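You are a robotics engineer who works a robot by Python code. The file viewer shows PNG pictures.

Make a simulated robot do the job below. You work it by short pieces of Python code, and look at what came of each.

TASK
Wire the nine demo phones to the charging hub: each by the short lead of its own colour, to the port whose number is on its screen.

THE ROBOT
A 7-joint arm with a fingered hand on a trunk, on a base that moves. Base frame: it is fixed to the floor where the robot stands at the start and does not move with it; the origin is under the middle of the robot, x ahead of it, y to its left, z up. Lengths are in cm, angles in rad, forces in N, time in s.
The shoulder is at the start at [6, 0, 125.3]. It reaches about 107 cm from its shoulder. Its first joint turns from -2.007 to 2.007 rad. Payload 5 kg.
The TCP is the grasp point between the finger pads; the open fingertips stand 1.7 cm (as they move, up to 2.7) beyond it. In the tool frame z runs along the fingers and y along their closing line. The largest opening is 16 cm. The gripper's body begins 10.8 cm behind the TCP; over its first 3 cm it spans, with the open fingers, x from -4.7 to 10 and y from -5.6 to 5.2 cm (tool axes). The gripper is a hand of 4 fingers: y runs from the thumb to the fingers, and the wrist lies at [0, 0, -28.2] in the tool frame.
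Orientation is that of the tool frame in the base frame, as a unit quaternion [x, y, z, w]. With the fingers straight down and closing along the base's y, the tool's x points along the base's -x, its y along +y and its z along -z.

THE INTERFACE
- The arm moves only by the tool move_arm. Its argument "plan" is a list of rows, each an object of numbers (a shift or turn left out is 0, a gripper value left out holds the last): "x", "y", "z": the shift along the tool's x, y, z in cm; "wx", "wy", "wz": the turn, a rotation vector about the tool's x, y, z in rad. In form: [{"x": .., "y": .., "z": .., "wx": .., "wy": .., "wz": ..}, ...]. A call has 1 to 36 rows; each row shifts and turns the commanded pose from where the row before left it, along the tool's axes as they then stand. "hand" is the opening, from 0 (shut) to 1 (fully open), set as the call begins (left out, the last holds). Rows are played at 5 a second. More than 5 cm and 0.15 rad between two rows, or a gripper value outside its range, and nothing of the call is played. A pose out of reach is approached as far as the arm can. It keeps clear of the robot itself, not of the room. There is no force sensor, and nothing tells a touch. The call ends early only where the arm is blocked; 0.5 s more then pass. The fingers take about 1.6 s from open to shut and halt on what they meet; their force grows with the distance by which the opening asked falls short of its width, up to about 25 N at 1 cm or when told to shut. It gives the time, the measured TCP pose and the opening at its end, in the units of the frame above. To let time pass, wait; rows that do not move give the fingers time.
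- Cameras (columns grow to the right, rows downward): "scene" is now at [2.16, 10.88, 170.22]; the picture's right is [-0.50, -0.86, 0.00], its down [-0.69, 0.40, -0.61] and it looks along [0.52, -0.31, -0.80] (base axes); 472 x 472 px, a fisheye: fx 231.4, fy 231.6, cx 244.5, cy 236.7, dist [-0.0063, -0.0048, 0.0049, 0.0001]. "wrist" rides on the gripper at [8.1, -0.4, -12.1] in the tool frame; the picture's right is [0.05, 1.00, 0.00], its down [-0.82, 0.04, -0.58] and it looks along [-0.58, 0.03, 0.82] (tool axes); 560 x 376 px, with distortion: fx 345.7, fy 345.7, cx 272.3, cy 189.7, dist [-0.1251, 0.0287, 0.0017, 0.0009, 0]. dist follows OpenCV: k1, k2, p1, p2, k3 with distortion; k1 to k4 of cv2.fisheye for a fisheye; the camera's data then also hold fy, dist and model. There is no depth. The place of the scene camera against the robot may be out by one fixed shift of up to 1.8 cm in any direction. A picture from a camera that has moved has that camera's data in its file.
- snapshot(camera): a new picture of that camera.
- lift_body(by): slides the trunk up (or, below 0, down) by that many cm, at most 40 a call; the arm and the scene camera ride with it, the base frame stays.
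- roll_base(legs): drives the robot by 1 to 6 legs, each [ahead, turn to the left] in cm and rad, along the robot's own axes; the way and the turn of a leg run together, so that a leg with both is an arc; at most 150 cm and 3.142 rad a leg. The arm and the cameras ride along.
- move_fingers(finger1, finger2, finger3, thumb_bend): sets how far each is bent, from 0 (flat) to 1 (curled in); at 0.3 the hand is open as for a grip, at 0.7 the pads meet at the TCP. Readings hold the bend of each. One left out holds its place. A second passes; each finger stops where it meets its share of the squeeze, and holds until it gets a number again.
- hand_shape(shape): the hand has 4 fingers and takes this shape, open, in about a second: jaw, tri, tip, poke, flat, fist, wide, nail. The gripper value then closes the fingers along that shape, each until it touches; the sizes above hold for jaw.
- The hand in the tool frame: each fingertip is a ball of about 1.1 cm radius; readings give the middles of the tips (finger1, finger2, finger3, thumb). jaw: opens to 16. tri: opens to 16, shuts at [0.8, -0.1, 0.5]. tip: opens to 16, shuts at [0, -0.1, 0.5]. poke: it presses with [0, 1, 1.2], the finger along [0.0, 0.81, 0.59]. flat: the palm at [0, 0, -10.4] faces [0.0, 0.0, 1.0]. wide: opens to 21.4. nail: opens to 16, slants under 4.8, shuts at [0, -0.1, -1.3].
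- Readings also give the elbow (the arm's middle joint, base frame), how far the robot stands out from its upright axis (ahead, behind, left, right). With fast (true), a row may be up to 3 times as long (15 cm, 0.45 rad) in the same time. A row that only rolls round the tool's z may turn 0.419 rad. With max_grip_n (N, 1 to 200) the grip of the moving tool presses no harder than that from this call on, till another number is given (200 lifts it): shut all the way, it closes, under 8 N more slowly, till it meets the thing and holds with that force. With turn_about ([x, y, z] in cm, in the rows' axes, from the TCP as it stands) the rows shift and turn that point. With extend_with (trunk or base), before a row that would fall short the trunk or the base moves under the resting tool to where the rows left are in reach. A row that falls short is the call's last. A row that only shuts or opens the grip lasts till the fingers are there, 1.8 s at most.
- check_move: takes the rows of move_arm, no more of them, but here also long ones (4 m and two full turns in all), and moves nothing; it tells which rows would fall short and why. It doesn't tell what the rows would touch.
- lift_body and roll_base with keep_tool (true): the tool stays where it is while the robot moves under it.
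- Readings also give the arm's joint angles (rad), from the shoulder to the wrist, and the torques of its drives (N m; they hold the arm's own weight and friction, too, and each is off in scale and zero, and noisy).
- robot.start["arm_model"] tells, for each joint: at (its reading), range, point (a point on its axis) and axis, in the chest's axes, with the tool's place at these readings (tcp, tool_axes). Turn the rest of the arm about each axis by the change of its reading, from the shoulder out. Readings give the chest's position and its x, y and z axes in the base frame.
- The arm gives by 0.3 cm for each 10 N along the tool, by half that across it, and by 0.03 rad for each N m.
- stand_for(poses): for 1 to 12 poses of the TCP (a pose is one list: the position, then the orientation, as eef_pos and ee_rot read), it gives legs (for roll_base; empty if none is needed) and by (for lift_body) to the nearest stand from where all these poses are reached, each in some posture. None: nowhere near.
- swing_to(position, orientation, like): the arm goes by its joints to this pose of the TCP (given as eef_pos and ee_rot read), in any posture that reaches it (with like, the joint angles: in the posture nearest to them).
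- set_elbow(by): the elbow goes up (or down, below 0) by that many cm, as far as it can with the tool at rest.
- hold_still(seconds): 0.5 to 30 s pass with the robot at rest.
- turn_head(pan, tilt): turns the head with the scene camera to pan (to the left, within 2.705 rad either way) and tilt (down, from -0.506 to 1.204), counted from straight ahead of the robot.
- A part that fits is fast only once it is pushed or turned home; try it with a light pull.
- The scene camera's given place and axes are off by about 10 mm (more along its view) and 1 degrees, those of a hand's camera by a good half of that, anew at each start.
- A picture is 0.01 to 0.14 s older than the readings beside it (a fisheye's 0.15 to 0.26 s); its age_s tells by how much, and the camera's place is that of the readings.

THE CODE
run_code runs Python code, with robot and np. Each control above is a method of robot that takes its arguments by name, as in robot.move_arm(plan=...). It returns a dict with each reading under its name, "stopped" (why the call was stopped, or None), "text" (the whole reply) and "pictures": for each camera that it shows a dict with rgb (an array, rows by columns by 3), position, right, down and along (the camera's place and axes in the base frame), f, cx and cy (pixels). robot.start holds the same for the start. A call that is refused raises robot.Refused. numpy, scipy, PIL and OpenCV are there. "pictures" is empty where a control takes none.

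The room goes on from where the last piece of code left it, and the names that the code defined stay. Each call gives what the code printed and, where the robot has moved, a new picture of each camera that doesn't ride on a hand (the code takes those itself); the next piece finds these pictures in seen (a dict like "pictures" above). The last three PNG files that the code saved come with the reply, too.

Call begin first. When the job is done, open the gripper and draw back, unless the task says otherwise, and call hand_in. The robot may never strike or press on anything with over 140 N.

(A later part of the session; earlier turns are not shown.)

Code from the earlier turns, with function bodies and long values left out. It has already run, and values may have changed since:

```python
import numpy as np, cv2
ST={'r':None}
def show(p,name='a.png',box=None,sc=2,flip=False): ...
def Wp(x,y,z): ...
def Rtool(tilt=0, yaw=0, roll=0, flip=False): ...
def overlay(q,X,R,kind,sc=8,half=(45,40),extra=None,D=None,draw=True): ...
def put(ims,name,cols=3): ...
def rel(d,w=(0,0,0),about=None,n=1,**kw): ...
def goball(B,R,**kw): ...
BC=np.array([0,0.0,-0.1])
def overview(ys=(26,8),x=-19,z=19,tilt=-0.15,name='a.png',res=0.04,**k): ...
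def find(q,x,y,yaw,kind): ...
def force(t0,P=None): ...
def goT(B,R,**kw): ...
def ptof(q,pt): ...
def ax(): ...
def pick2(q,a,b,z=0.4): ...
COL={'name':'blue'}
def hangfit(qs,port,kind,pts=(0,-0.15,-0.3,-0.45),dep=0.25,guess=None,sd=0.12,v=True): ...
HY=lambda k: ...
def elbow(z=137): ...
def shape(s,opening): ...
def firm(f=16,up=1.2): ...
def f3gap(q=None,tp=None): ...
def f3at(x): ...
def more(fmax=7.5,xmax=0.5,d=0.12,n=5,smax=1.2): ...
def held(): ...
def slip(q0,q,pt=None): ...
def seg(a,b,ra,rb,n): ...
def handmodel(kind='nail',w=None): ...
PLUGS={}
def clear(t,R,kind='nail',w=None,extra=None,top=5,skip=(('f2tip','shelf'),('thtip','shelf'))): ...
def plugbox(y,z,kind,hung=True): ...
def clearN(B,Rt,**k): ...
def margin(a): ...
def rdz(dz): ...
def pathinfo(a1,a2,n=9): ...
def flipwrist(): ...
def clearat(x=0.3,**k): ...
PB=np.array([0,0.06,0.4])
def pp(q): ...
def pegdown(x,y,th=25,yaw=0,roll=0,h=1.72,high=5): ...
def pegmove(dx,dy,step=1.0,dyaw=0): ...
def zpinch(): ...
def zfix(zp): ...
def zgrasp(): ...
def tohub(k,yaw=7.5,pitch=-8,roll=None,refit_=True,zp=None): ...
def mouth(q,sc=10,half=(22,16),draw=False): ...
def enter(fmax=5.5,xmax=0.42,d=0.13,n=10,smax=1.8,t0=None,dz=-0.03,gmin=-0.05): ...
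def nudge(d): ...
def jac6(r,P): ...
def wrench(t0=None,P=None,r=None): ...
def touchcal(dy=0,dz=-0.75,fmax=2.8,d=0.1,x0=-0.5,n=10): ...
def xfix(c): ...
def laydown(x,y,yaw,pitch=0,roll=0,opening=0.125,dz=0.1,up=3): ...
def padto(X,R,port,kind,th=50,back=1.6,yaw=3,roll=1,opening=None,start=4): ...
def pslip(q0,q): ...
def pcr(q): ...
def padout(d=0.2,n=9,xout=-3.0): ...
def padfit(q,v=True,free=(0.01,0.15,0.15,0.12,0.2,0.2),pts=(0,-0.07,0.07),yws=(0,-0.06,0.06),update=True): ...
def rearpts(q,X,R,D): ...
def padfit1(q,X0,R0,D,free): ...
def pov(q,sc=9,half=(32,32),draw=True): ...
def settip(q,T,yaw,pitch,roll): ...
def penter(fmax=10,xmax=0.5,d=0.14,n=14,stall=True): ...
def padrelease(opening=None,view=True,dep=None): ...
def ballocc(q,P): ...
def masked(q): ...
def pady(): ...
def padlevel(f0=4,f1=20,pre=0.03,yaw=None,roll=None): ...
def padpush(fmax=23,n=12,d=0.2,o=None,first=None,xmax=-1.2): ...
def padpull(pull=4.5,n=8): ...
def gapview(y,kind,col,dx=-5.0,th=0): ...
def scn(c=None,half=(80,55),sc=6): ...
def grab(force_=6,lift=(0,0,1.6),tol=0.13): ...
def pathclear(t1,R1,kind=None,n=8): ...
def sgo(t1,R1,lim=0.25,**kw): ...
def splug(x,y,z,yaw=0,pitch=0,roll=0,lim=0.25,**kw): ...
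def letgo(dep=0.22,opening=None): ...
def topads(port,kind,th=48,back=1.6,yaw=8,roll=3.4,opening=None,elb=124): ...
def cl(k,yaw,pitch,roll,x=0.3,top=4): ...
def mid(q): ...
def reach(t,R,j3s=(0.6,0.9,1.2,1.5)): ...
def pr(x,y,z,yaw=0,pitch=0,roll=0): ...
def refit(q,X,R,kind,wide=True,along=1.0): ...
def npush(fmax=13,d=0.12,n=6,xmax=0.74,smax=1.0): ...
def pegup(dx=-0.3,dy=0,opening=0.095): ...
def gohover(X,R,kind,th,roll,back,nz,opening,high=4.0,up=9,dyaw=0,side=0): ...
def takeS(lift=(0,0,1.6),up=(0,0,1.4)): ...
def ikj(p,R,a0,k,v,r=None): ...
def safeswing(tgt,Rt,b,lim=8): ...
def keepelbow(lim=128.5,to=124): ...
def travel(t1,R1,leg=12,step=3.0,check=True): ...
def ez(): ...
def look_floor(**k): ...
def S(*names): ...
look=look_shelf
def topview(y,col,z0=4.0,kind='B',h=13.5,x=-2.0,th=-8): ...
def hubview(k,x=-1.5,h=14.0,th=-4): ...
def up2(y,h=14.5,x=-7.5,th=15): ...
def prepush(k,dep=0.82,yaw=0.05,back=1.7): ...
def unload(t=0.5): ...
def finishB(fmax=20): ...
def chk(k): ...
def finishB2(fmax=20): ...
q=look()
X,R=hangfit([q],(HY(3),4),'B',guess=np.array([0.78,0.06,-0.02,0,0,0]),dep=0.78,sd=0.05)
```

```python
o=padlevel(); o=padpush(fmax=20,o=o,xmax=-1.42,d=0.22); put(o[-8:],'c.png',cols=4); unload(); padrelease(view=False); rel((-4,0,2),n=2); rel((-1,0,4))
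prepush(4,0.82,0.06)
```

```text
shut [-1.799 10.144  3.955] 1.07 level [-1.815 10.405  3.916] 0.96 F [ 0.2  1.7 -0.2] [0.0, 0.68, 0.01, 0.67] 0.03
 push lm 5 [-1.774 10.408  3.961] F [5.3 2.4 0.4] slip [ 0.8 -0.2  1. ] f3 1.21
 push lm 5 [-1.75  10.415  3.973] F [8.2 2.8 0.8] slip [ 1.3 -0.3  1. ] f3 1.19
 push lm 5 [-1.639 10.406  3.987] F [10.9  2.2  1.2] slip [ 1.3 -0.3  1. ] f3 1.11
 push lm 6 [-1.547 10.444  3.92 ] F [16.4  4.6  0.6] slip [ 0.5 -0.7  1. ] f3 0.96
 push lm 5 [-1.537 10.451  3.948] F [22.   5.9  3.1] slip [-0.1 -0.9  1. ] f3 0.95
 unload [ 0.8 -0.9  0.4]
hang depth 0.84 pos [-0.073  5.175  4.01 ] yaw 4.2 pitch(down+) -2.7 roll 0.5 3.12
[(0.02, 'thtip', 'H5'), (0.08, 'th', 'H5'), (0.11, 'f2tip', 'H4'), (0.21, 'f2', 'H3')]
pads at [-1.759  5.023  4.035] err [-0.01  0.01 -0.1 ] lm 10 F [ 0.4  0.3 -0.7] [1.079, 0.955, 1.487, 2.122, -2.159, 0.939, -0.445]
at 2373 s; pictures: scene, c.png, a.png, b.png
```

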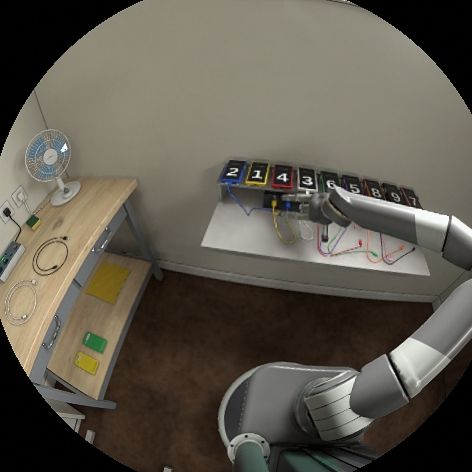

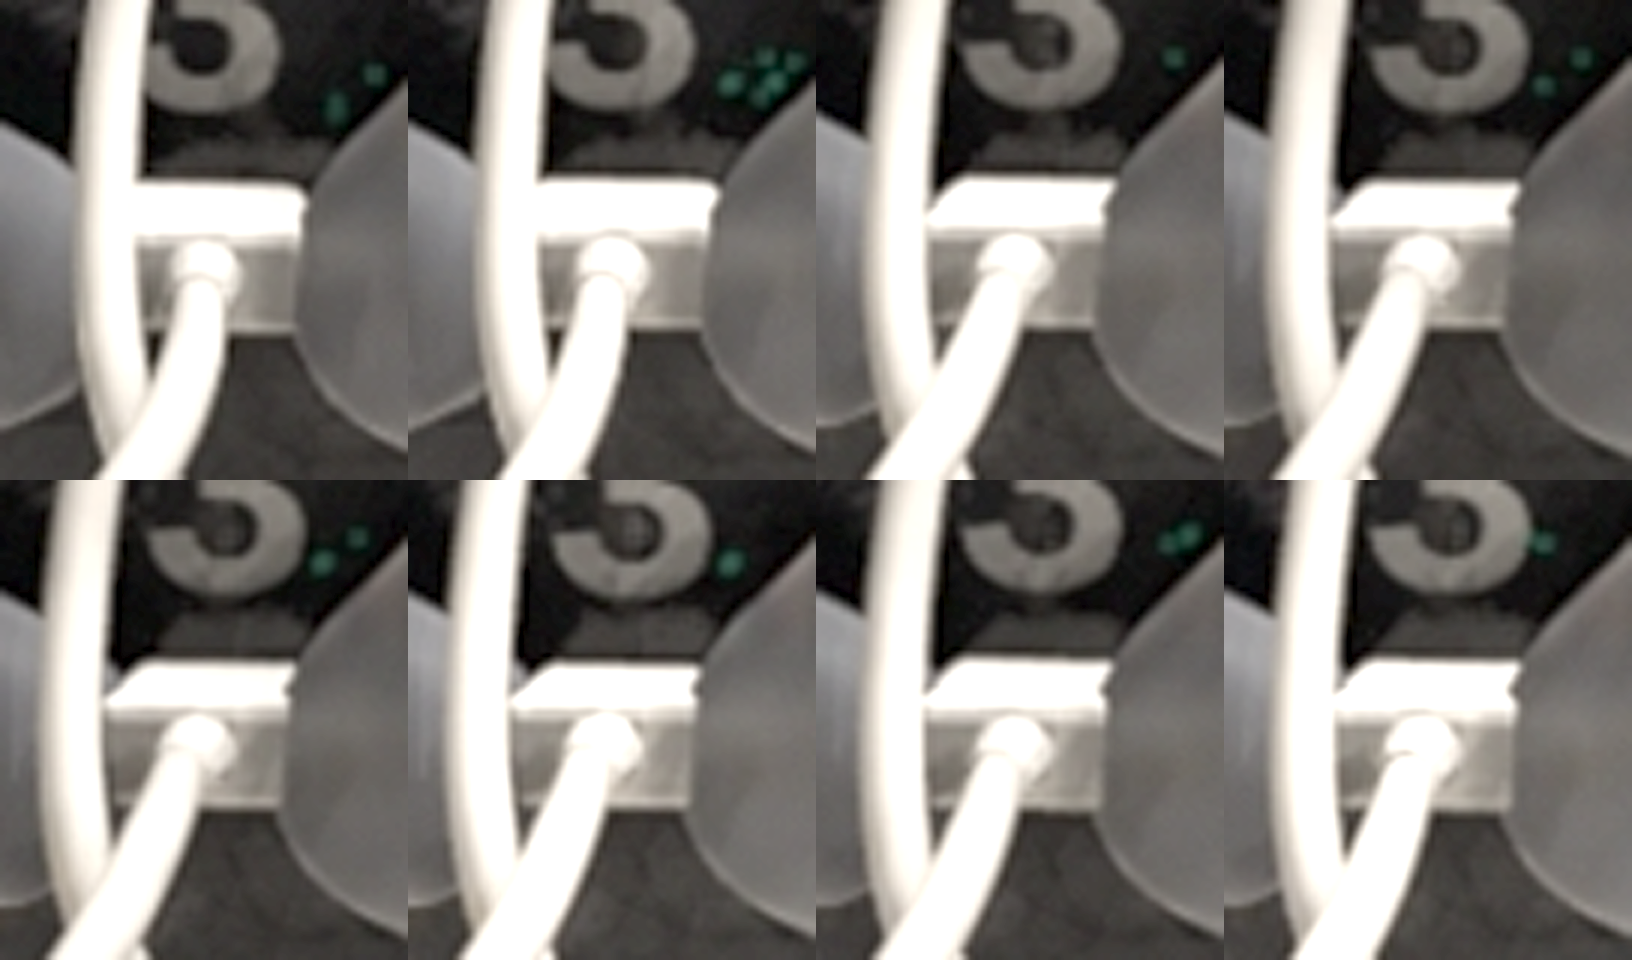

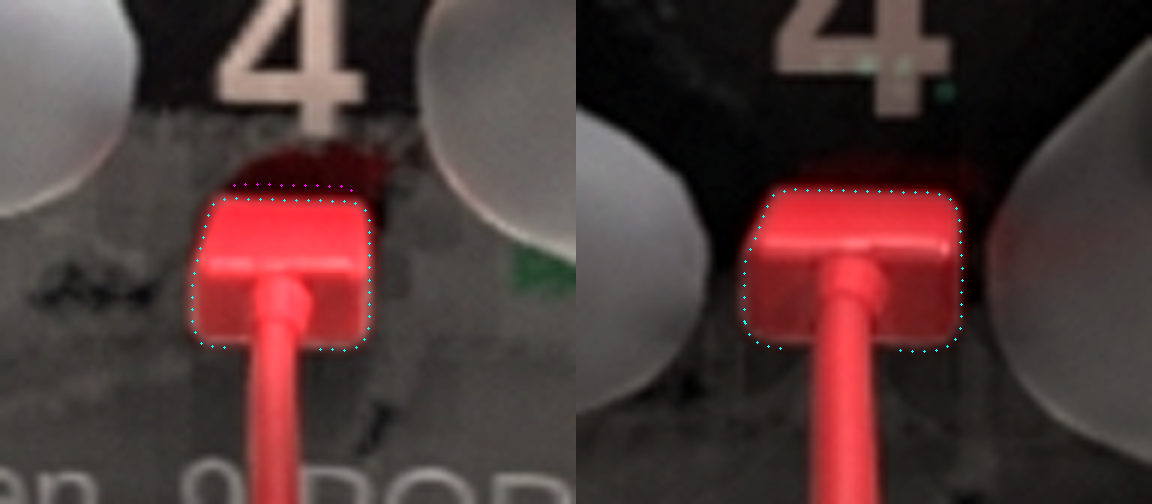

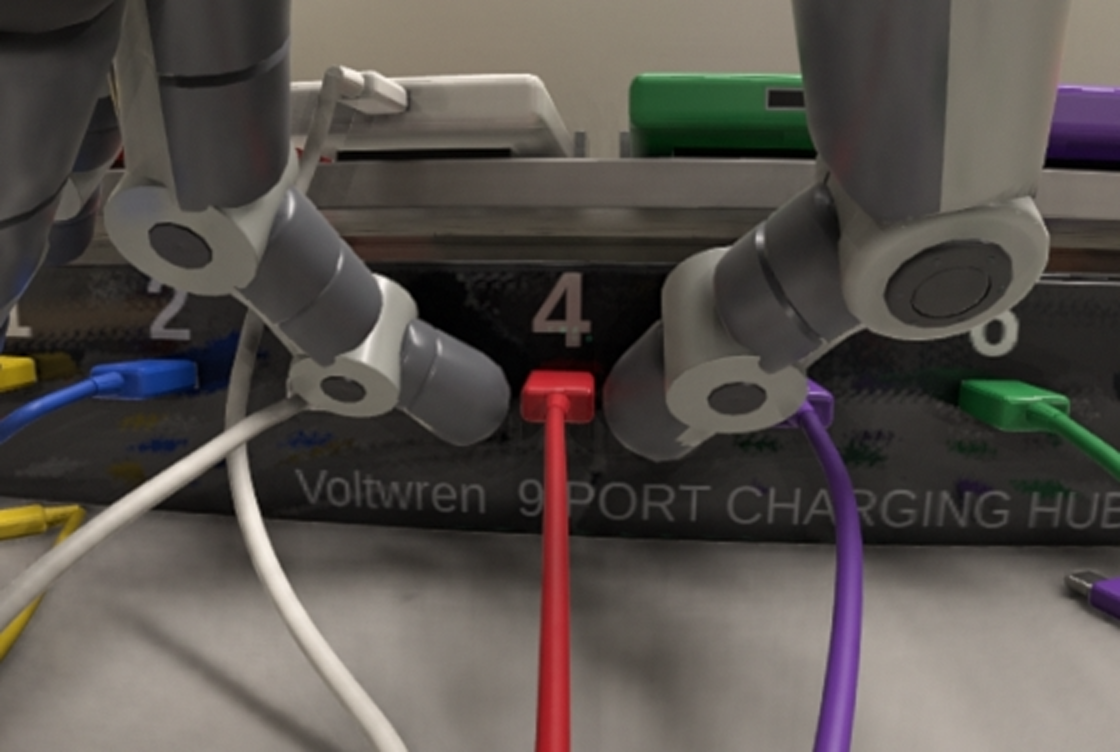

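```python
finishB2()
up2(HY(1),h=15); shape('tip',0.3)
res2=[hubview(k) for k in range(1,10)]
put([r[0] for r in res2],'a.png',cols=5); show(res2[2][1],'b.png',flip=True); T_HUB=ST['r']['clock']
```

```text
shut [-1.778  5.018  4.045] 1.04 level [-1.744  5.19   4.008] 0.98 F [2.  1.6 0.5] [0.0, 0.68, 0.01, 0.68] 0.06
 push lm 8 [-1.714  5.227  3.955] F [3.5 2.3 1.1] slip [ 0.2 -0.1  1. ] f3 1.25
 push lm 8 [-1.668  5.211  3.917] F [ 9.5  2.7 -0. ] slip [ 0.6 -0.2  1. ] f3 1.18
 push lm 8 [-1.62   5.188  3.96 ] F [12.9  3.   0.9] slip [ 0.8 -0.2  1. ] f3 1.17
 push lm 8 [-1.551  5.149  4.019] F [17.2  2.8  1.5] slip [ 0.6 -0.1  1. ] f3 1.15
 push lm 8 [-1.529  5.142  4.01 ] F [24.1  3.6 -0. ] slip [0.9 0.  1. ] f3 1.11
 unload [-0.7 -1.3  2.6]
hang depth 0.90 pos [-0.013 20.786  4.008] yaw 2.2 pitch(down+) 3.8 roll 1.4 4.62
hang depth 0.90 pos [-0.011 15.585  4.015] yaw 1.2 pitch(down+) 7.6 roll 1.5 5.11
hang depth 0.93 pos [ 0.024 10.406  4.004] yaw 0.2 pitch(down+) 2.4 roll 0.1 6.78
hang depth 0.88 pos [-0.03   5.209  4.025] yaw 0.3 pitch(down+) 10.7 roll 0.4 4.65
hang depth 0.93 pos [ 0.025 -0.006  4.002] yaw 0.6 pitch(down+) 1.3 roll 0.3 3.84
hang depth 0.96 pos [ 0.046 -5.193  4.001] yaw -0.5 pitch(down+) 1.1 roll 0.3 4.15
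hang depth 0.94 pos [  0.03  -10.397   4.002] yaw -0.2 pitch(down+) 1.1 roll -0.6 3.79
hang depth 0.93 pos [  0.016 -15.585   4.006] yaw -0.2 pitch(down+) 2.7 roll -1.1 4.2
hang depth 1.01 pos [  0.1   -20.786   4.001] yaw -2.3 pitch(down+) -7.3 roll 1.0 4.38
at 2397 s; pictures: scene, a.png, b.png
```

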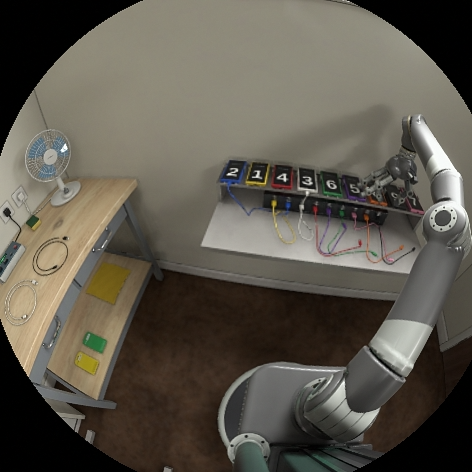

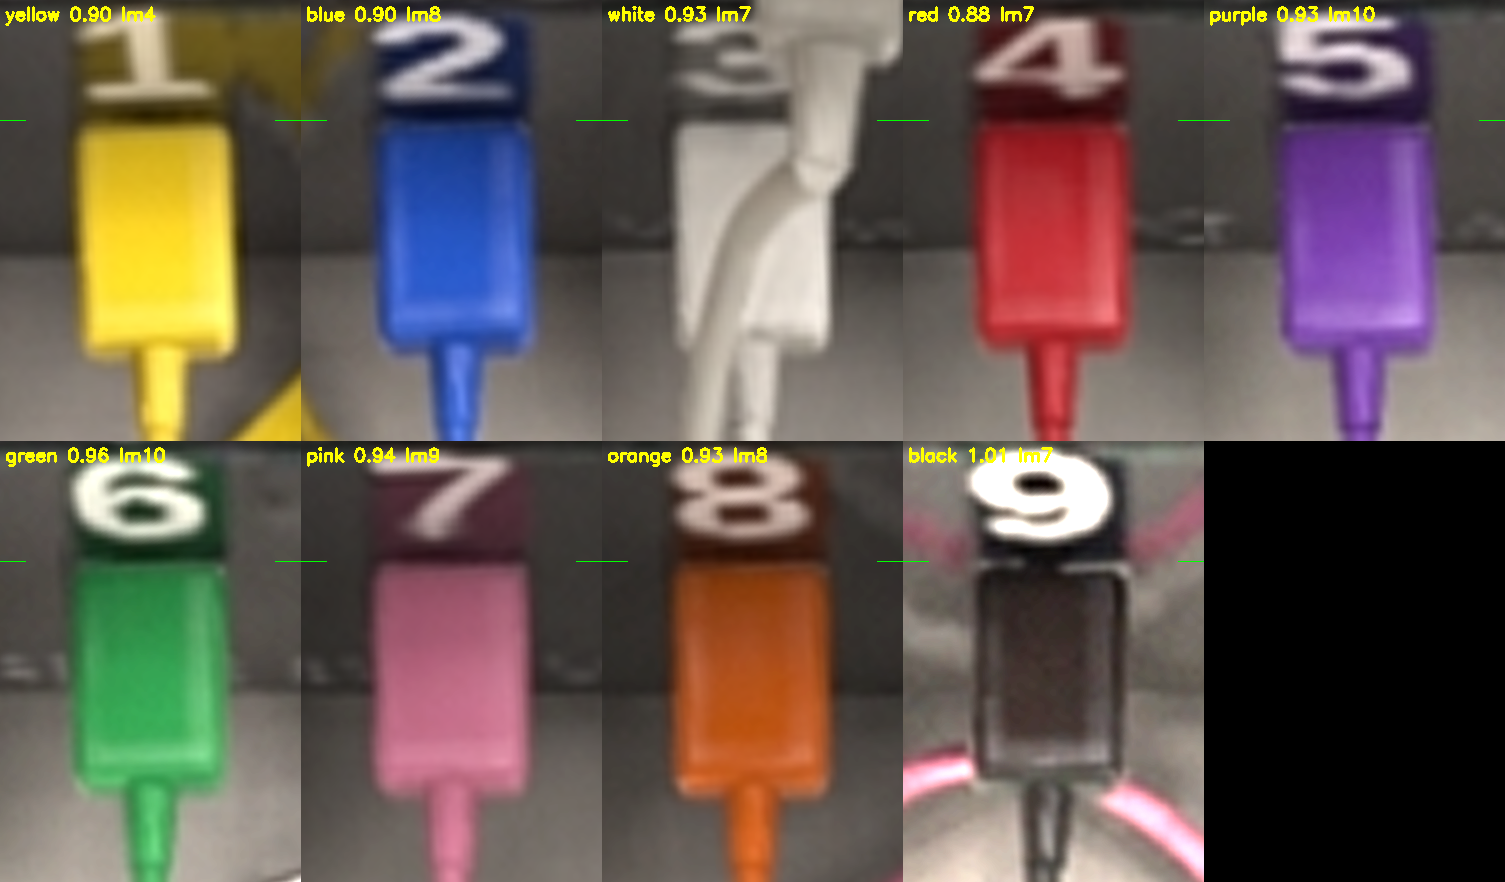

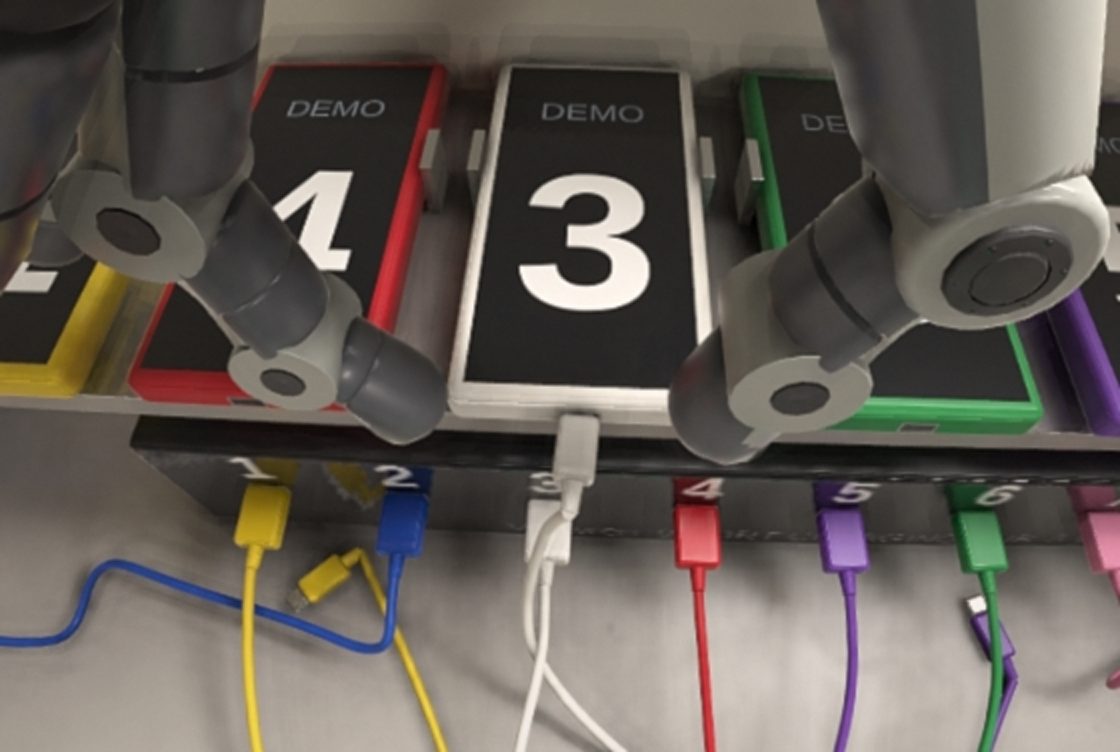

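```python
Rt=Rtool(np.radians(0),0,0); travel(Wp(-17,-28,20)-Rt@BC,Rt)
qs=overview(ys=(-28,-10,8,26),x=-17,z=20,res=0.055)
show(qs[1],'b.png',flip=True); show(qs[3],'c.png',flip=True)
```

```text
goto err [-0.42  0.05  0.01] 0.009
at 2410 s; pictures: scene, a.png, b.png, c.png
```

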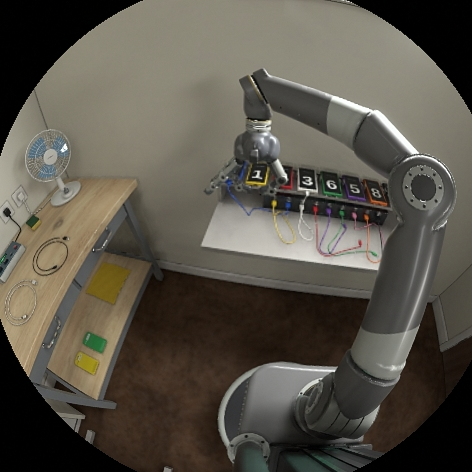

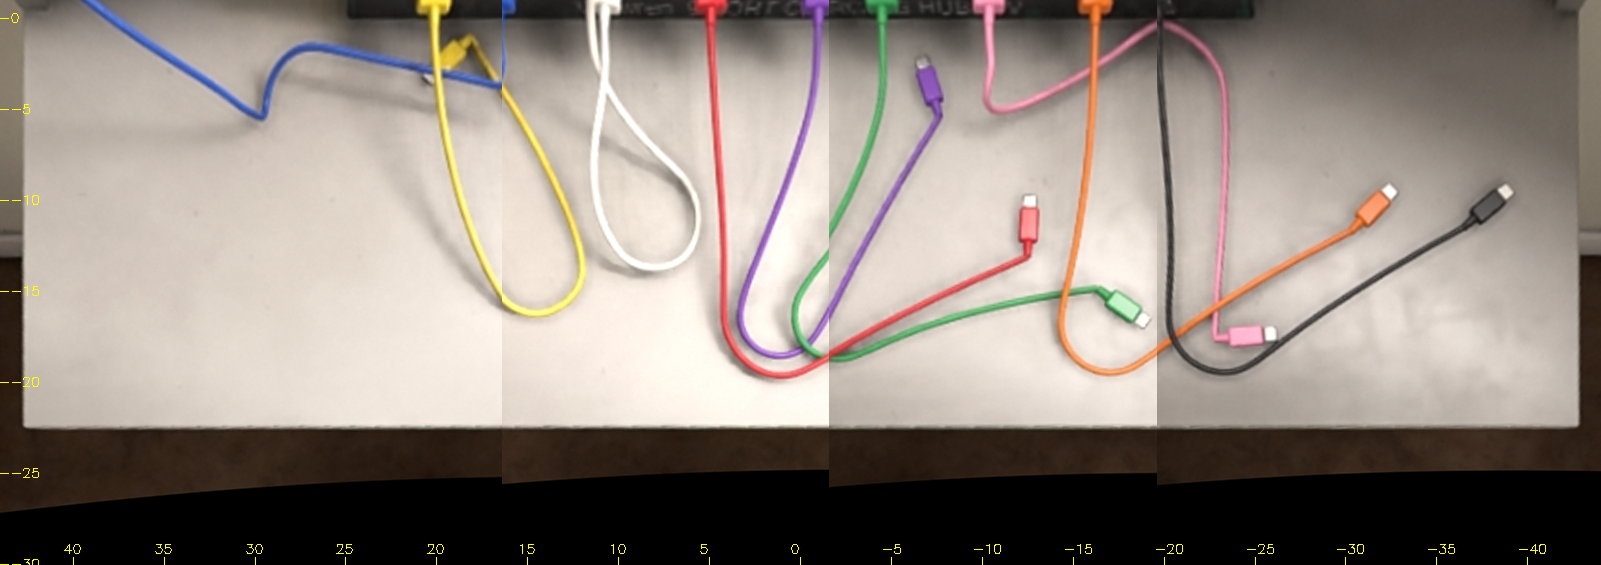

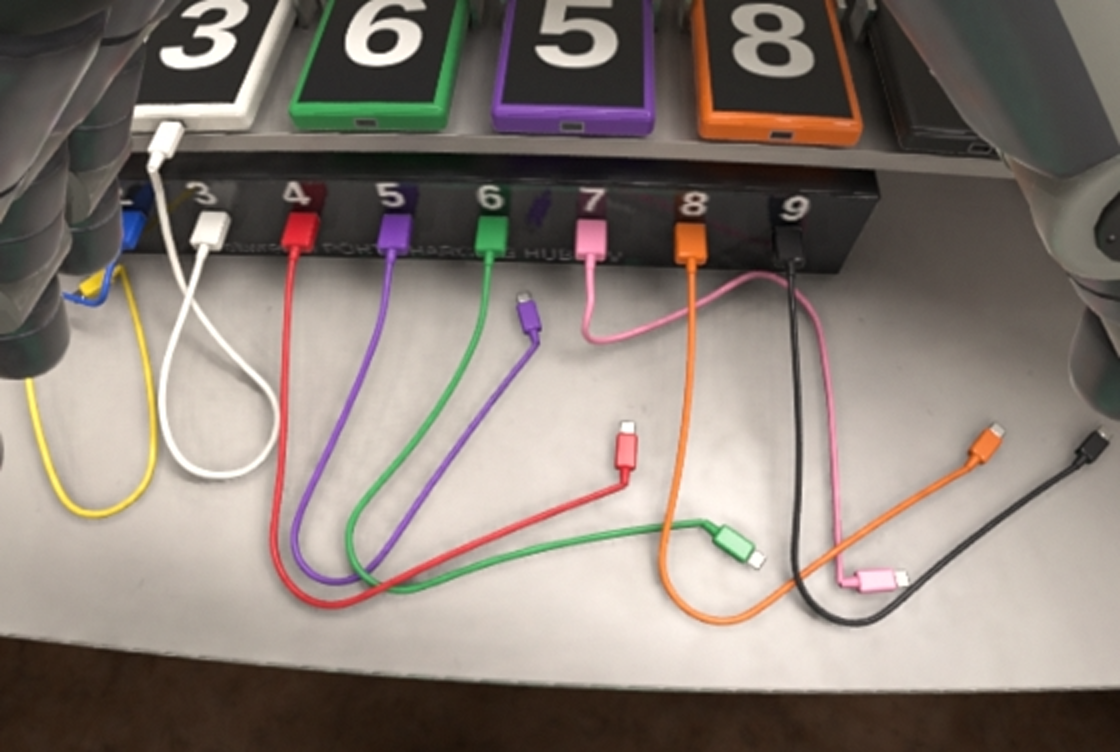

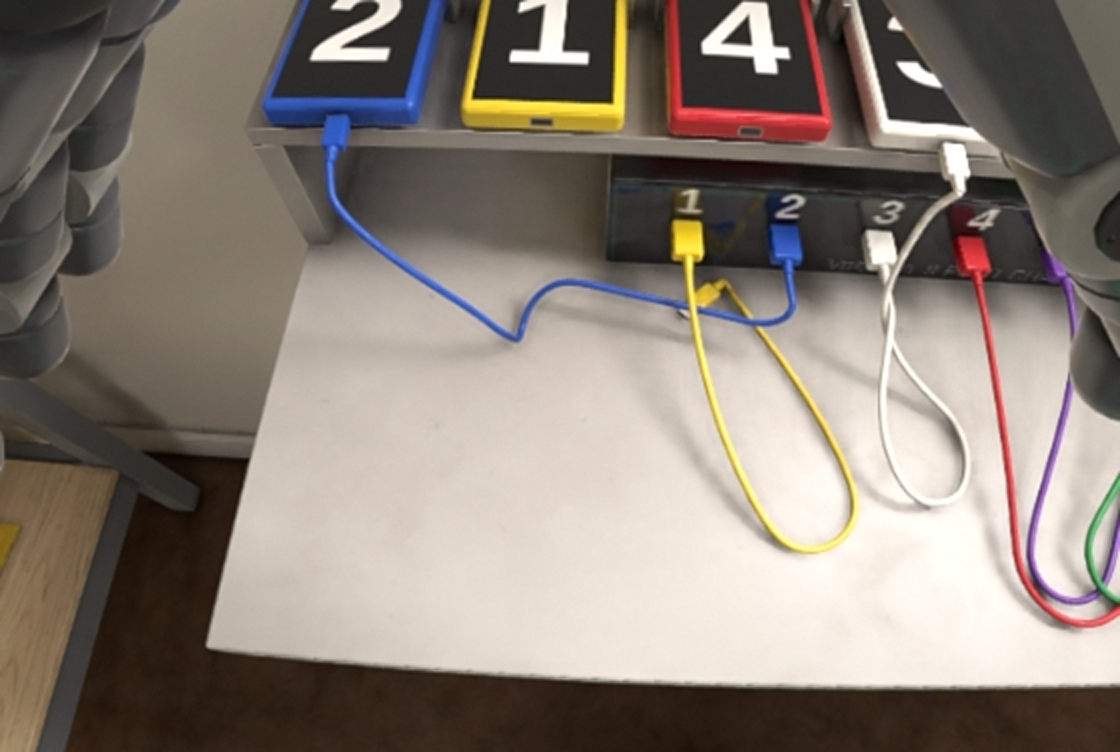

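```python
print(PB); COL['name']='yellow'
Rt=Rtool(np.radians(20),0,0); travel(Wp(-13.5,15,12)-Rt@PB,Rt)
q=pegdown(-13.0,14.8,th=20,yaw=0,h=1.64,high=4); show(q,'b.png',flip=True)
```

```text
[0.   0.06 0.4 ]
 peg 5 [-12.989  14.815   1.875] [-0.5 -0.4  1.4]
 peg 5 [-12.96   14.812   1.702] [-0.1 -0.1  0.4]
at 2418 s; pictures: scene, b.png
```

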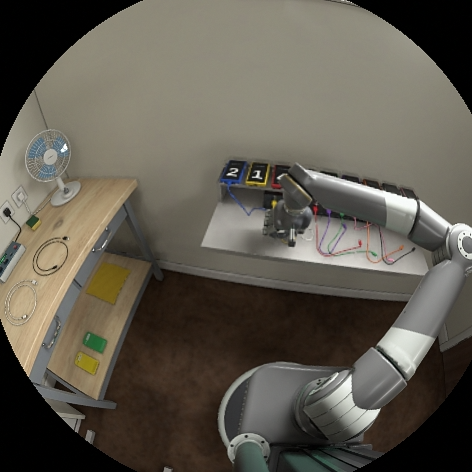

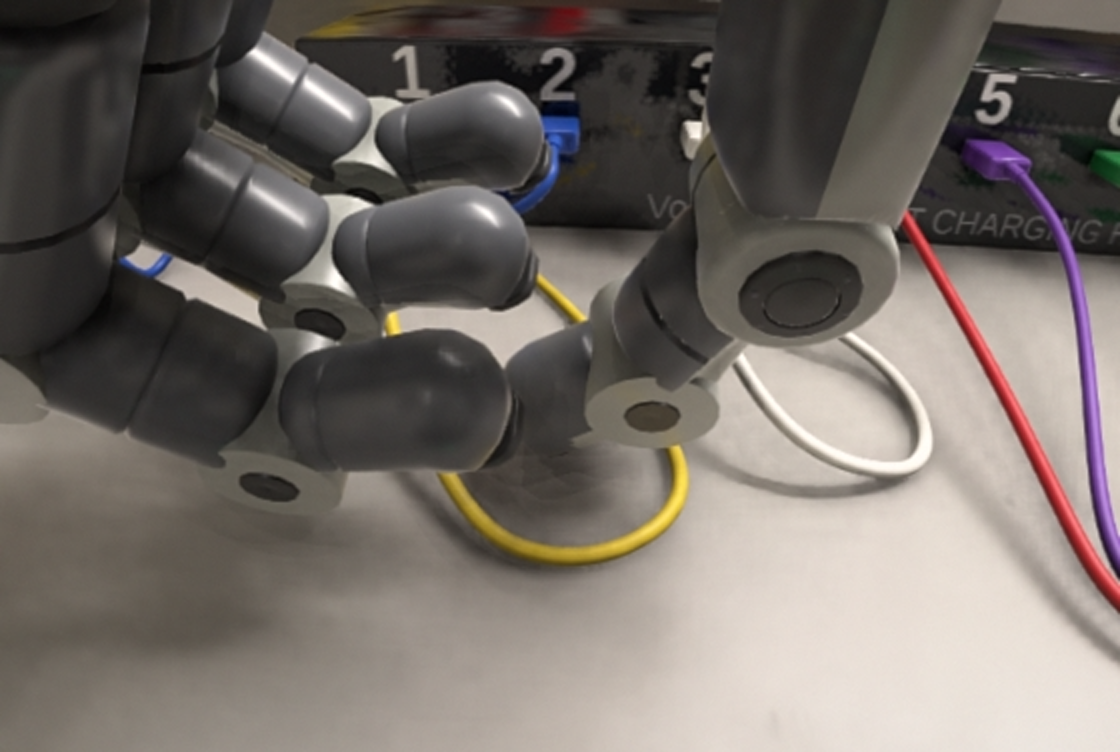

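```python
rel((0,0,-0.07)); ims=[]
q=pegmove(-3.5,0.8,step=0.7); ims.append(q)
q=pegmove(-3.5,1.5,step=0.7); ims.append(q)
show(ims[0],'a.png',flip=True); show(q,'b.png',flip=True)
```

```text
peg 2 [-16.487  15.523   1.56 ] [-0.3 -0.3 -1.9]
 peg 3 [-19.826  17.02    1.678] [-3.8 -0.7 -4.2]
at 2422 s; pictures: scene, a.png, b.png
```

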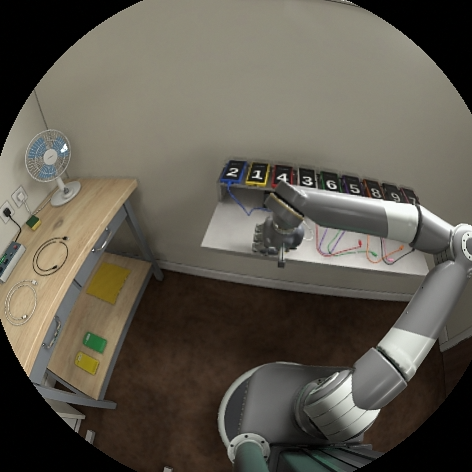

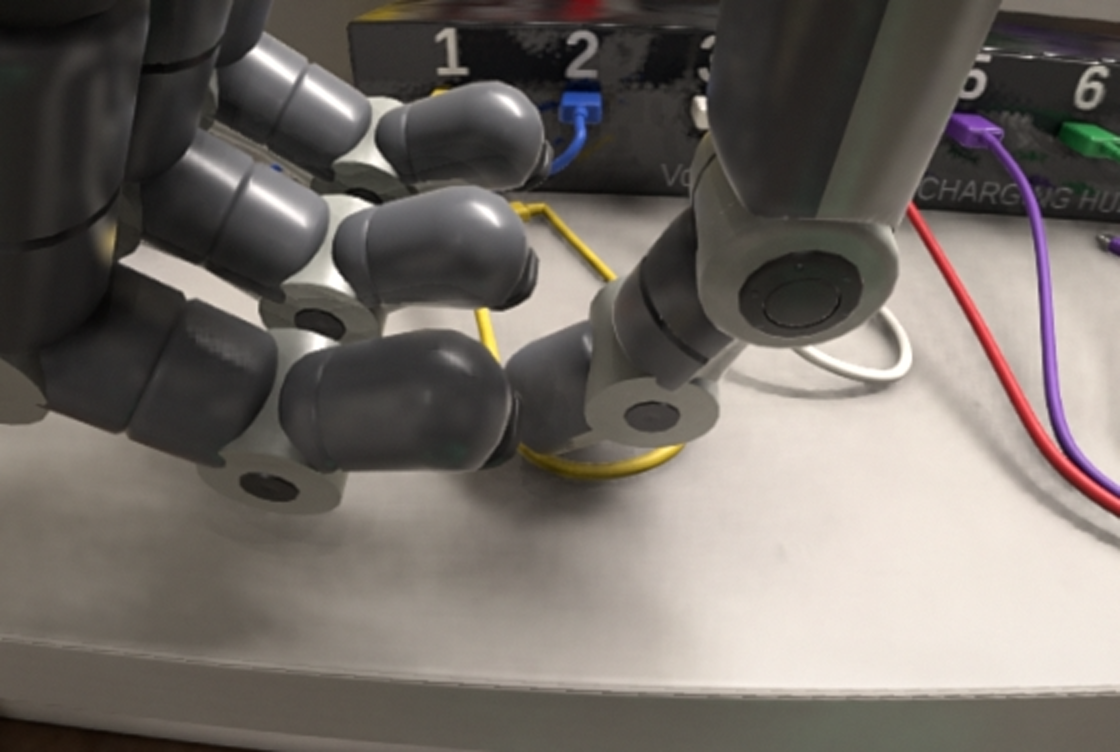

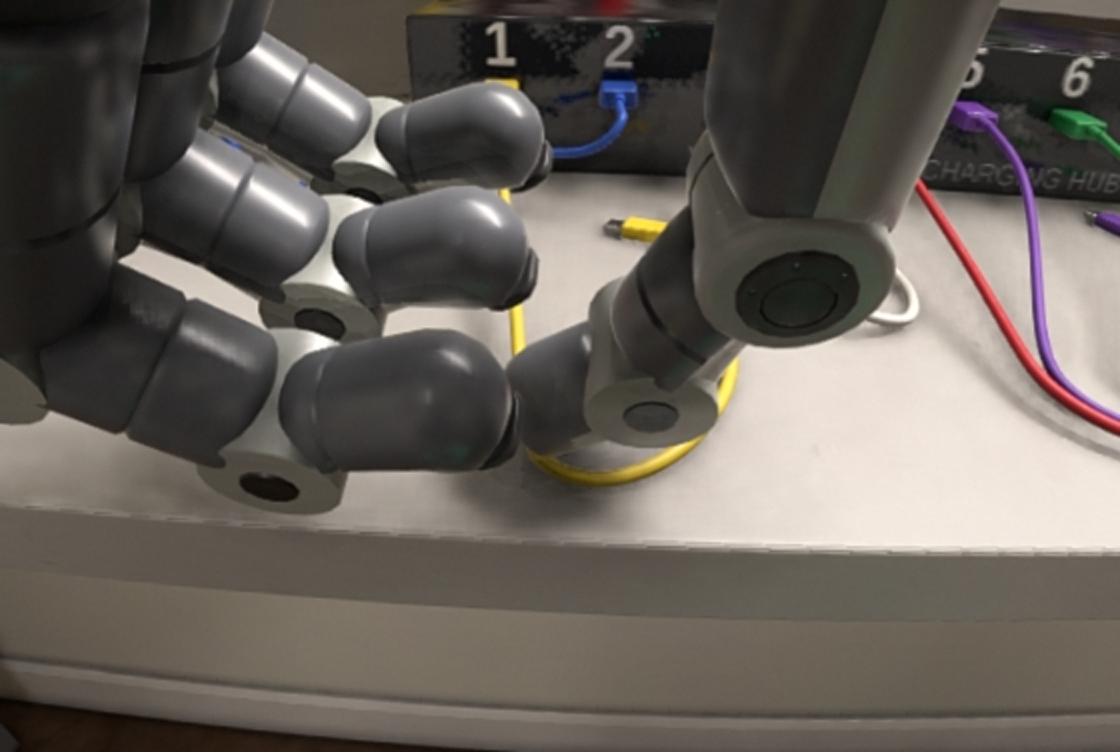

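```python
rel((0.7,0,0.03)); q=look(); print(ptof(q,PB),force(ST['t0']).round(1))
q=pegmove(0.6,4,step=0.7); show(q,'a.png',flip=True)
q=pegmove(0.8,4,step=0.7); show(q,'b.png',flip=True)
```

```text
[-19.258  17.001   1.61 ] [ 1.  -0.5 -2.7]
 peg 2 [-18.601  21.059   1.614] [ 0.7  0.3 -2.4]
 peg 1 [-17.913  25.073   1.646] [-0.1  0.3 -2.6]
at 2429 s; pictures: scene, a.png, b.png
```

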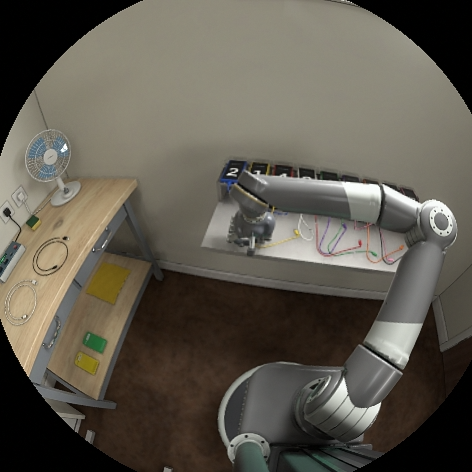

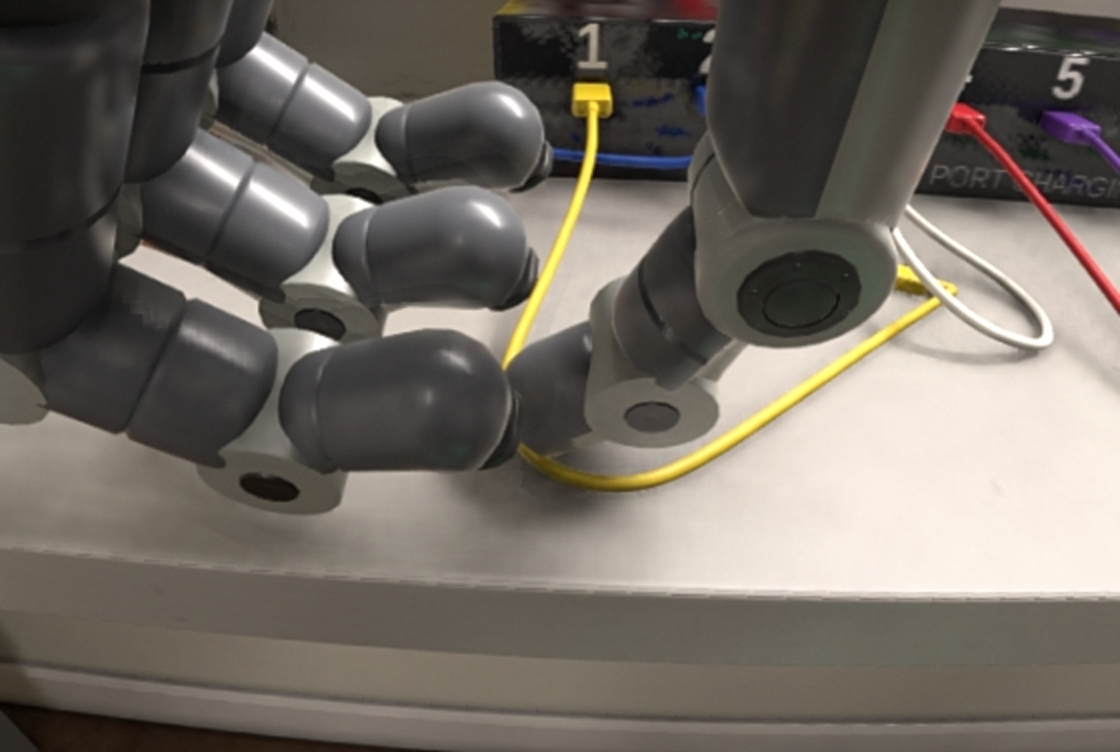

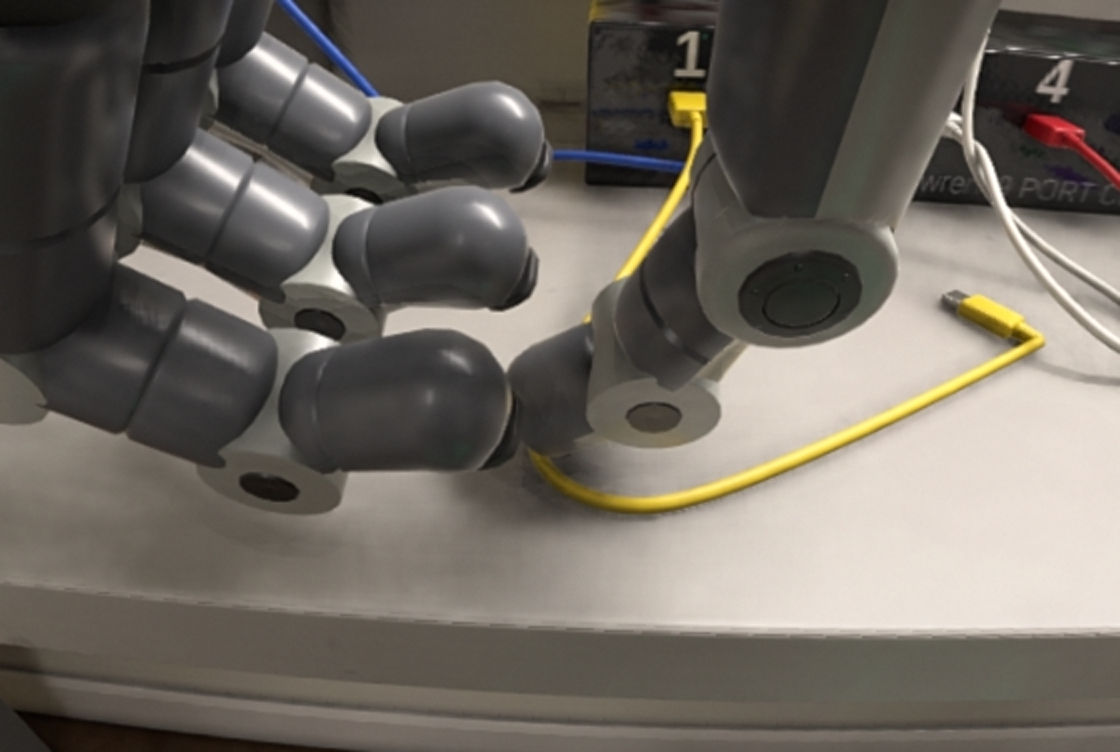

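```python
rel((0,0,0.03)); q=pegmove(0.5,5,step=0.7); show(q,'a.png',flip=True)
rel((0.8,-0.8,0.2)); q=pegup(dx=0.3,dy=-0.3)
goball(Wp(-15,18,9),Rtool(np.radians(5),0,0)); q=look(); show(q,'b.png',flip=True)
```

```text
peg 1 [-17.375  29.943   1.643] [-1.4  0.4  0.8]
at 2440 s; pictures: scene, a.png, b.png
```

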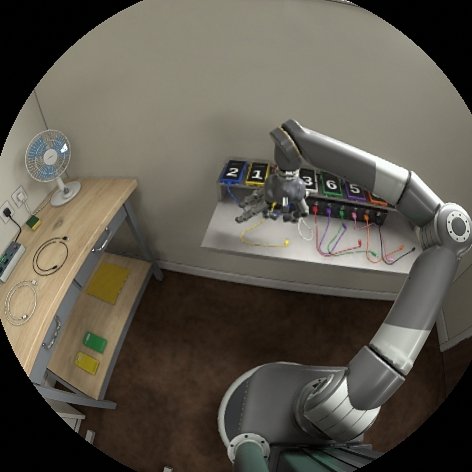

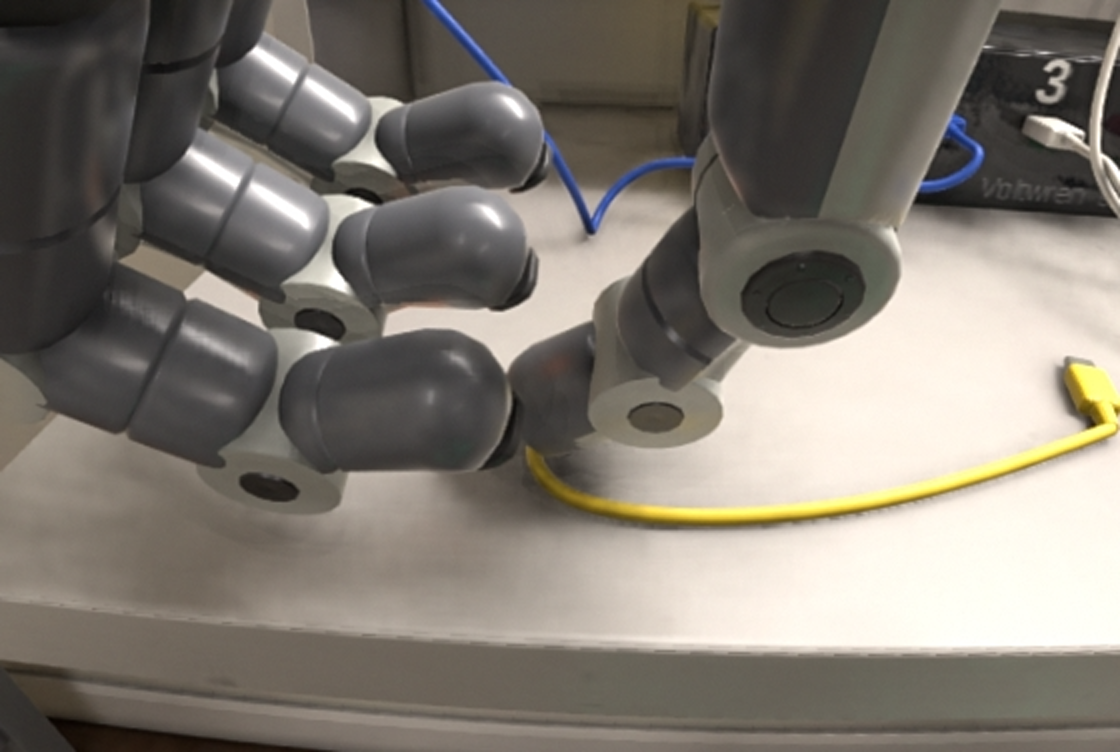

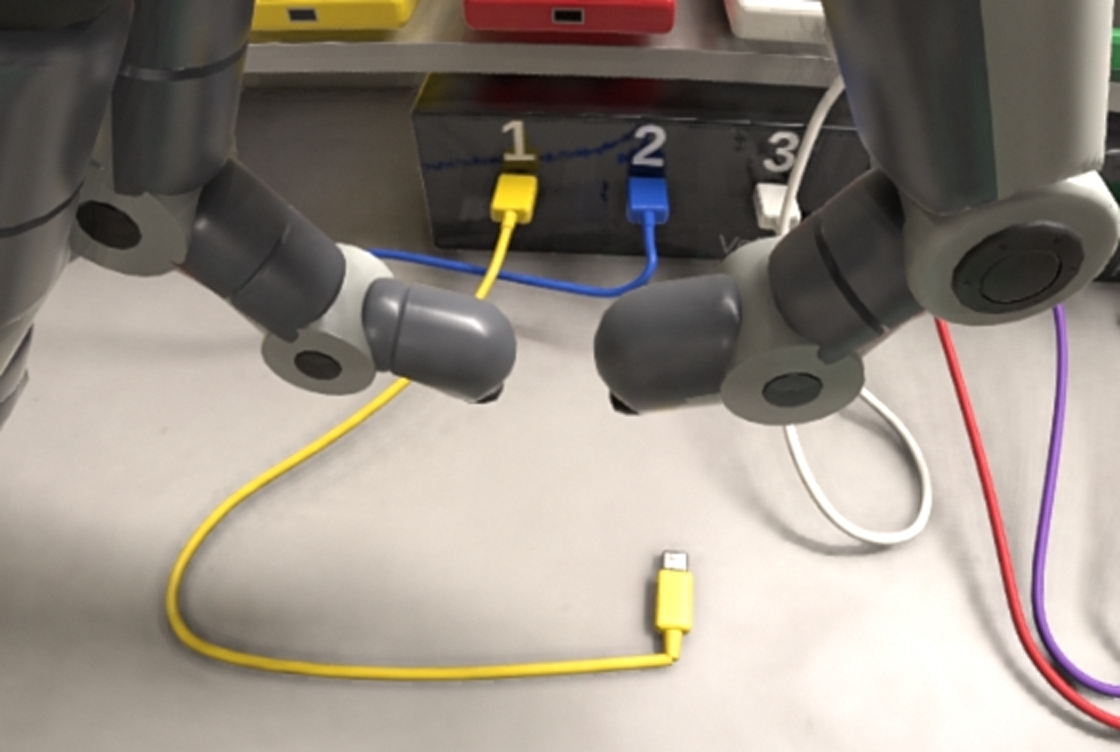

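```python
x,y,yaw=pick2(q,(674,630),(675,572),z=0.55); print(x,y,yaw)
X,R=find(q,x,y,yaw,'S')
X,R=gohover(X,R,'S',9,1,1.35,0.28,0.095)
```

```text
-15.075465894640734 14.658689450029865 -2.6511618195564055
found pos [-15.017  14.602   0.321] yaw -5.3 pitch(down+) 13.4 roll -0.5 3.76
[[(0.31, 'f1', 'shelf'), (0.9, 'th', 'shelf')], [(4.31, 'f1', 'shelf'), (4.9, 'th', 'shelf')]]
[0.808, 1.042, 1.772, 1.874, -1.728, 1.836, -0.906]
f1 [2.96, 12.16, -1.24]
far  pos [-15.108  14.634   0.399] yaw -3.4 pitch(down+) 4.8 roll 0.2 7.06
near pos [-15.073  14.605   0.392] yaw -3.1 pitch(down+) 3.9 roll 0.1 7.48
hover lm 0 N [-16.234  14.617   1.084] tq [-18.27, 11.41, -5.57, -0.1, -0.28, -0.18] f2 [1.8, -1.18] th [-2.04, -1.41] idle [12.35, -1.57] [12.49, -1.49] w 1.5
at 2444 s; pictures: scene, a.png, b.png
```

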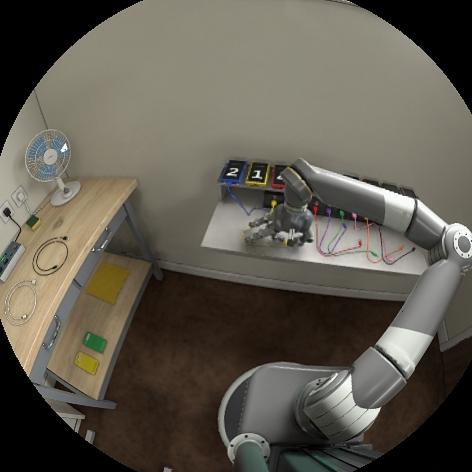

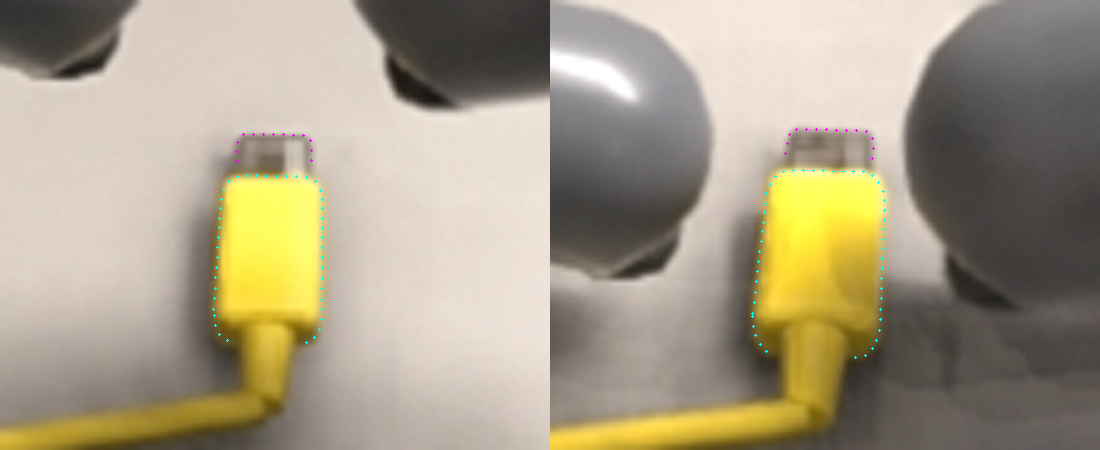

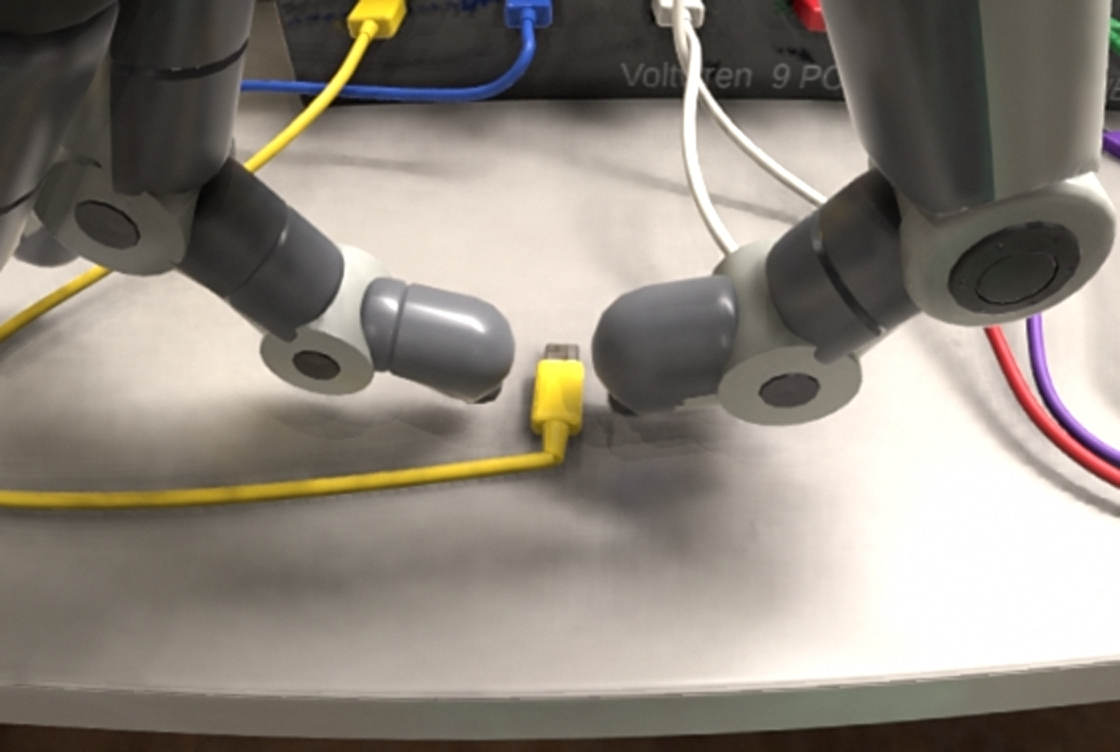

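```python
q=takeS()
```

```text
down lm 0 N [-16.625  14.791   0.37 ] err(plug axes) [ 0.08 -0.04 -0.09] F [ 0.1  0.  -0.8]
width 0.21 0.2 held True
  guess in tool [-1.411 -0.085  0.113] tilt 12.3 yaw 0.0 roll -2.0
  infit in tool [-1.425 -0.048  0.119] tilt 12.6 yaw 1.7 roll 9.8 5.44 reg 0.93
  gap 0.25 pos [-15.135  14.736   3.481] yaw -1.4 pitch(down+) 3.4 roll 11.0
zp -0.19878084475108554
at 2452 s; pictures: scene, c.png, a.png, b.png
```

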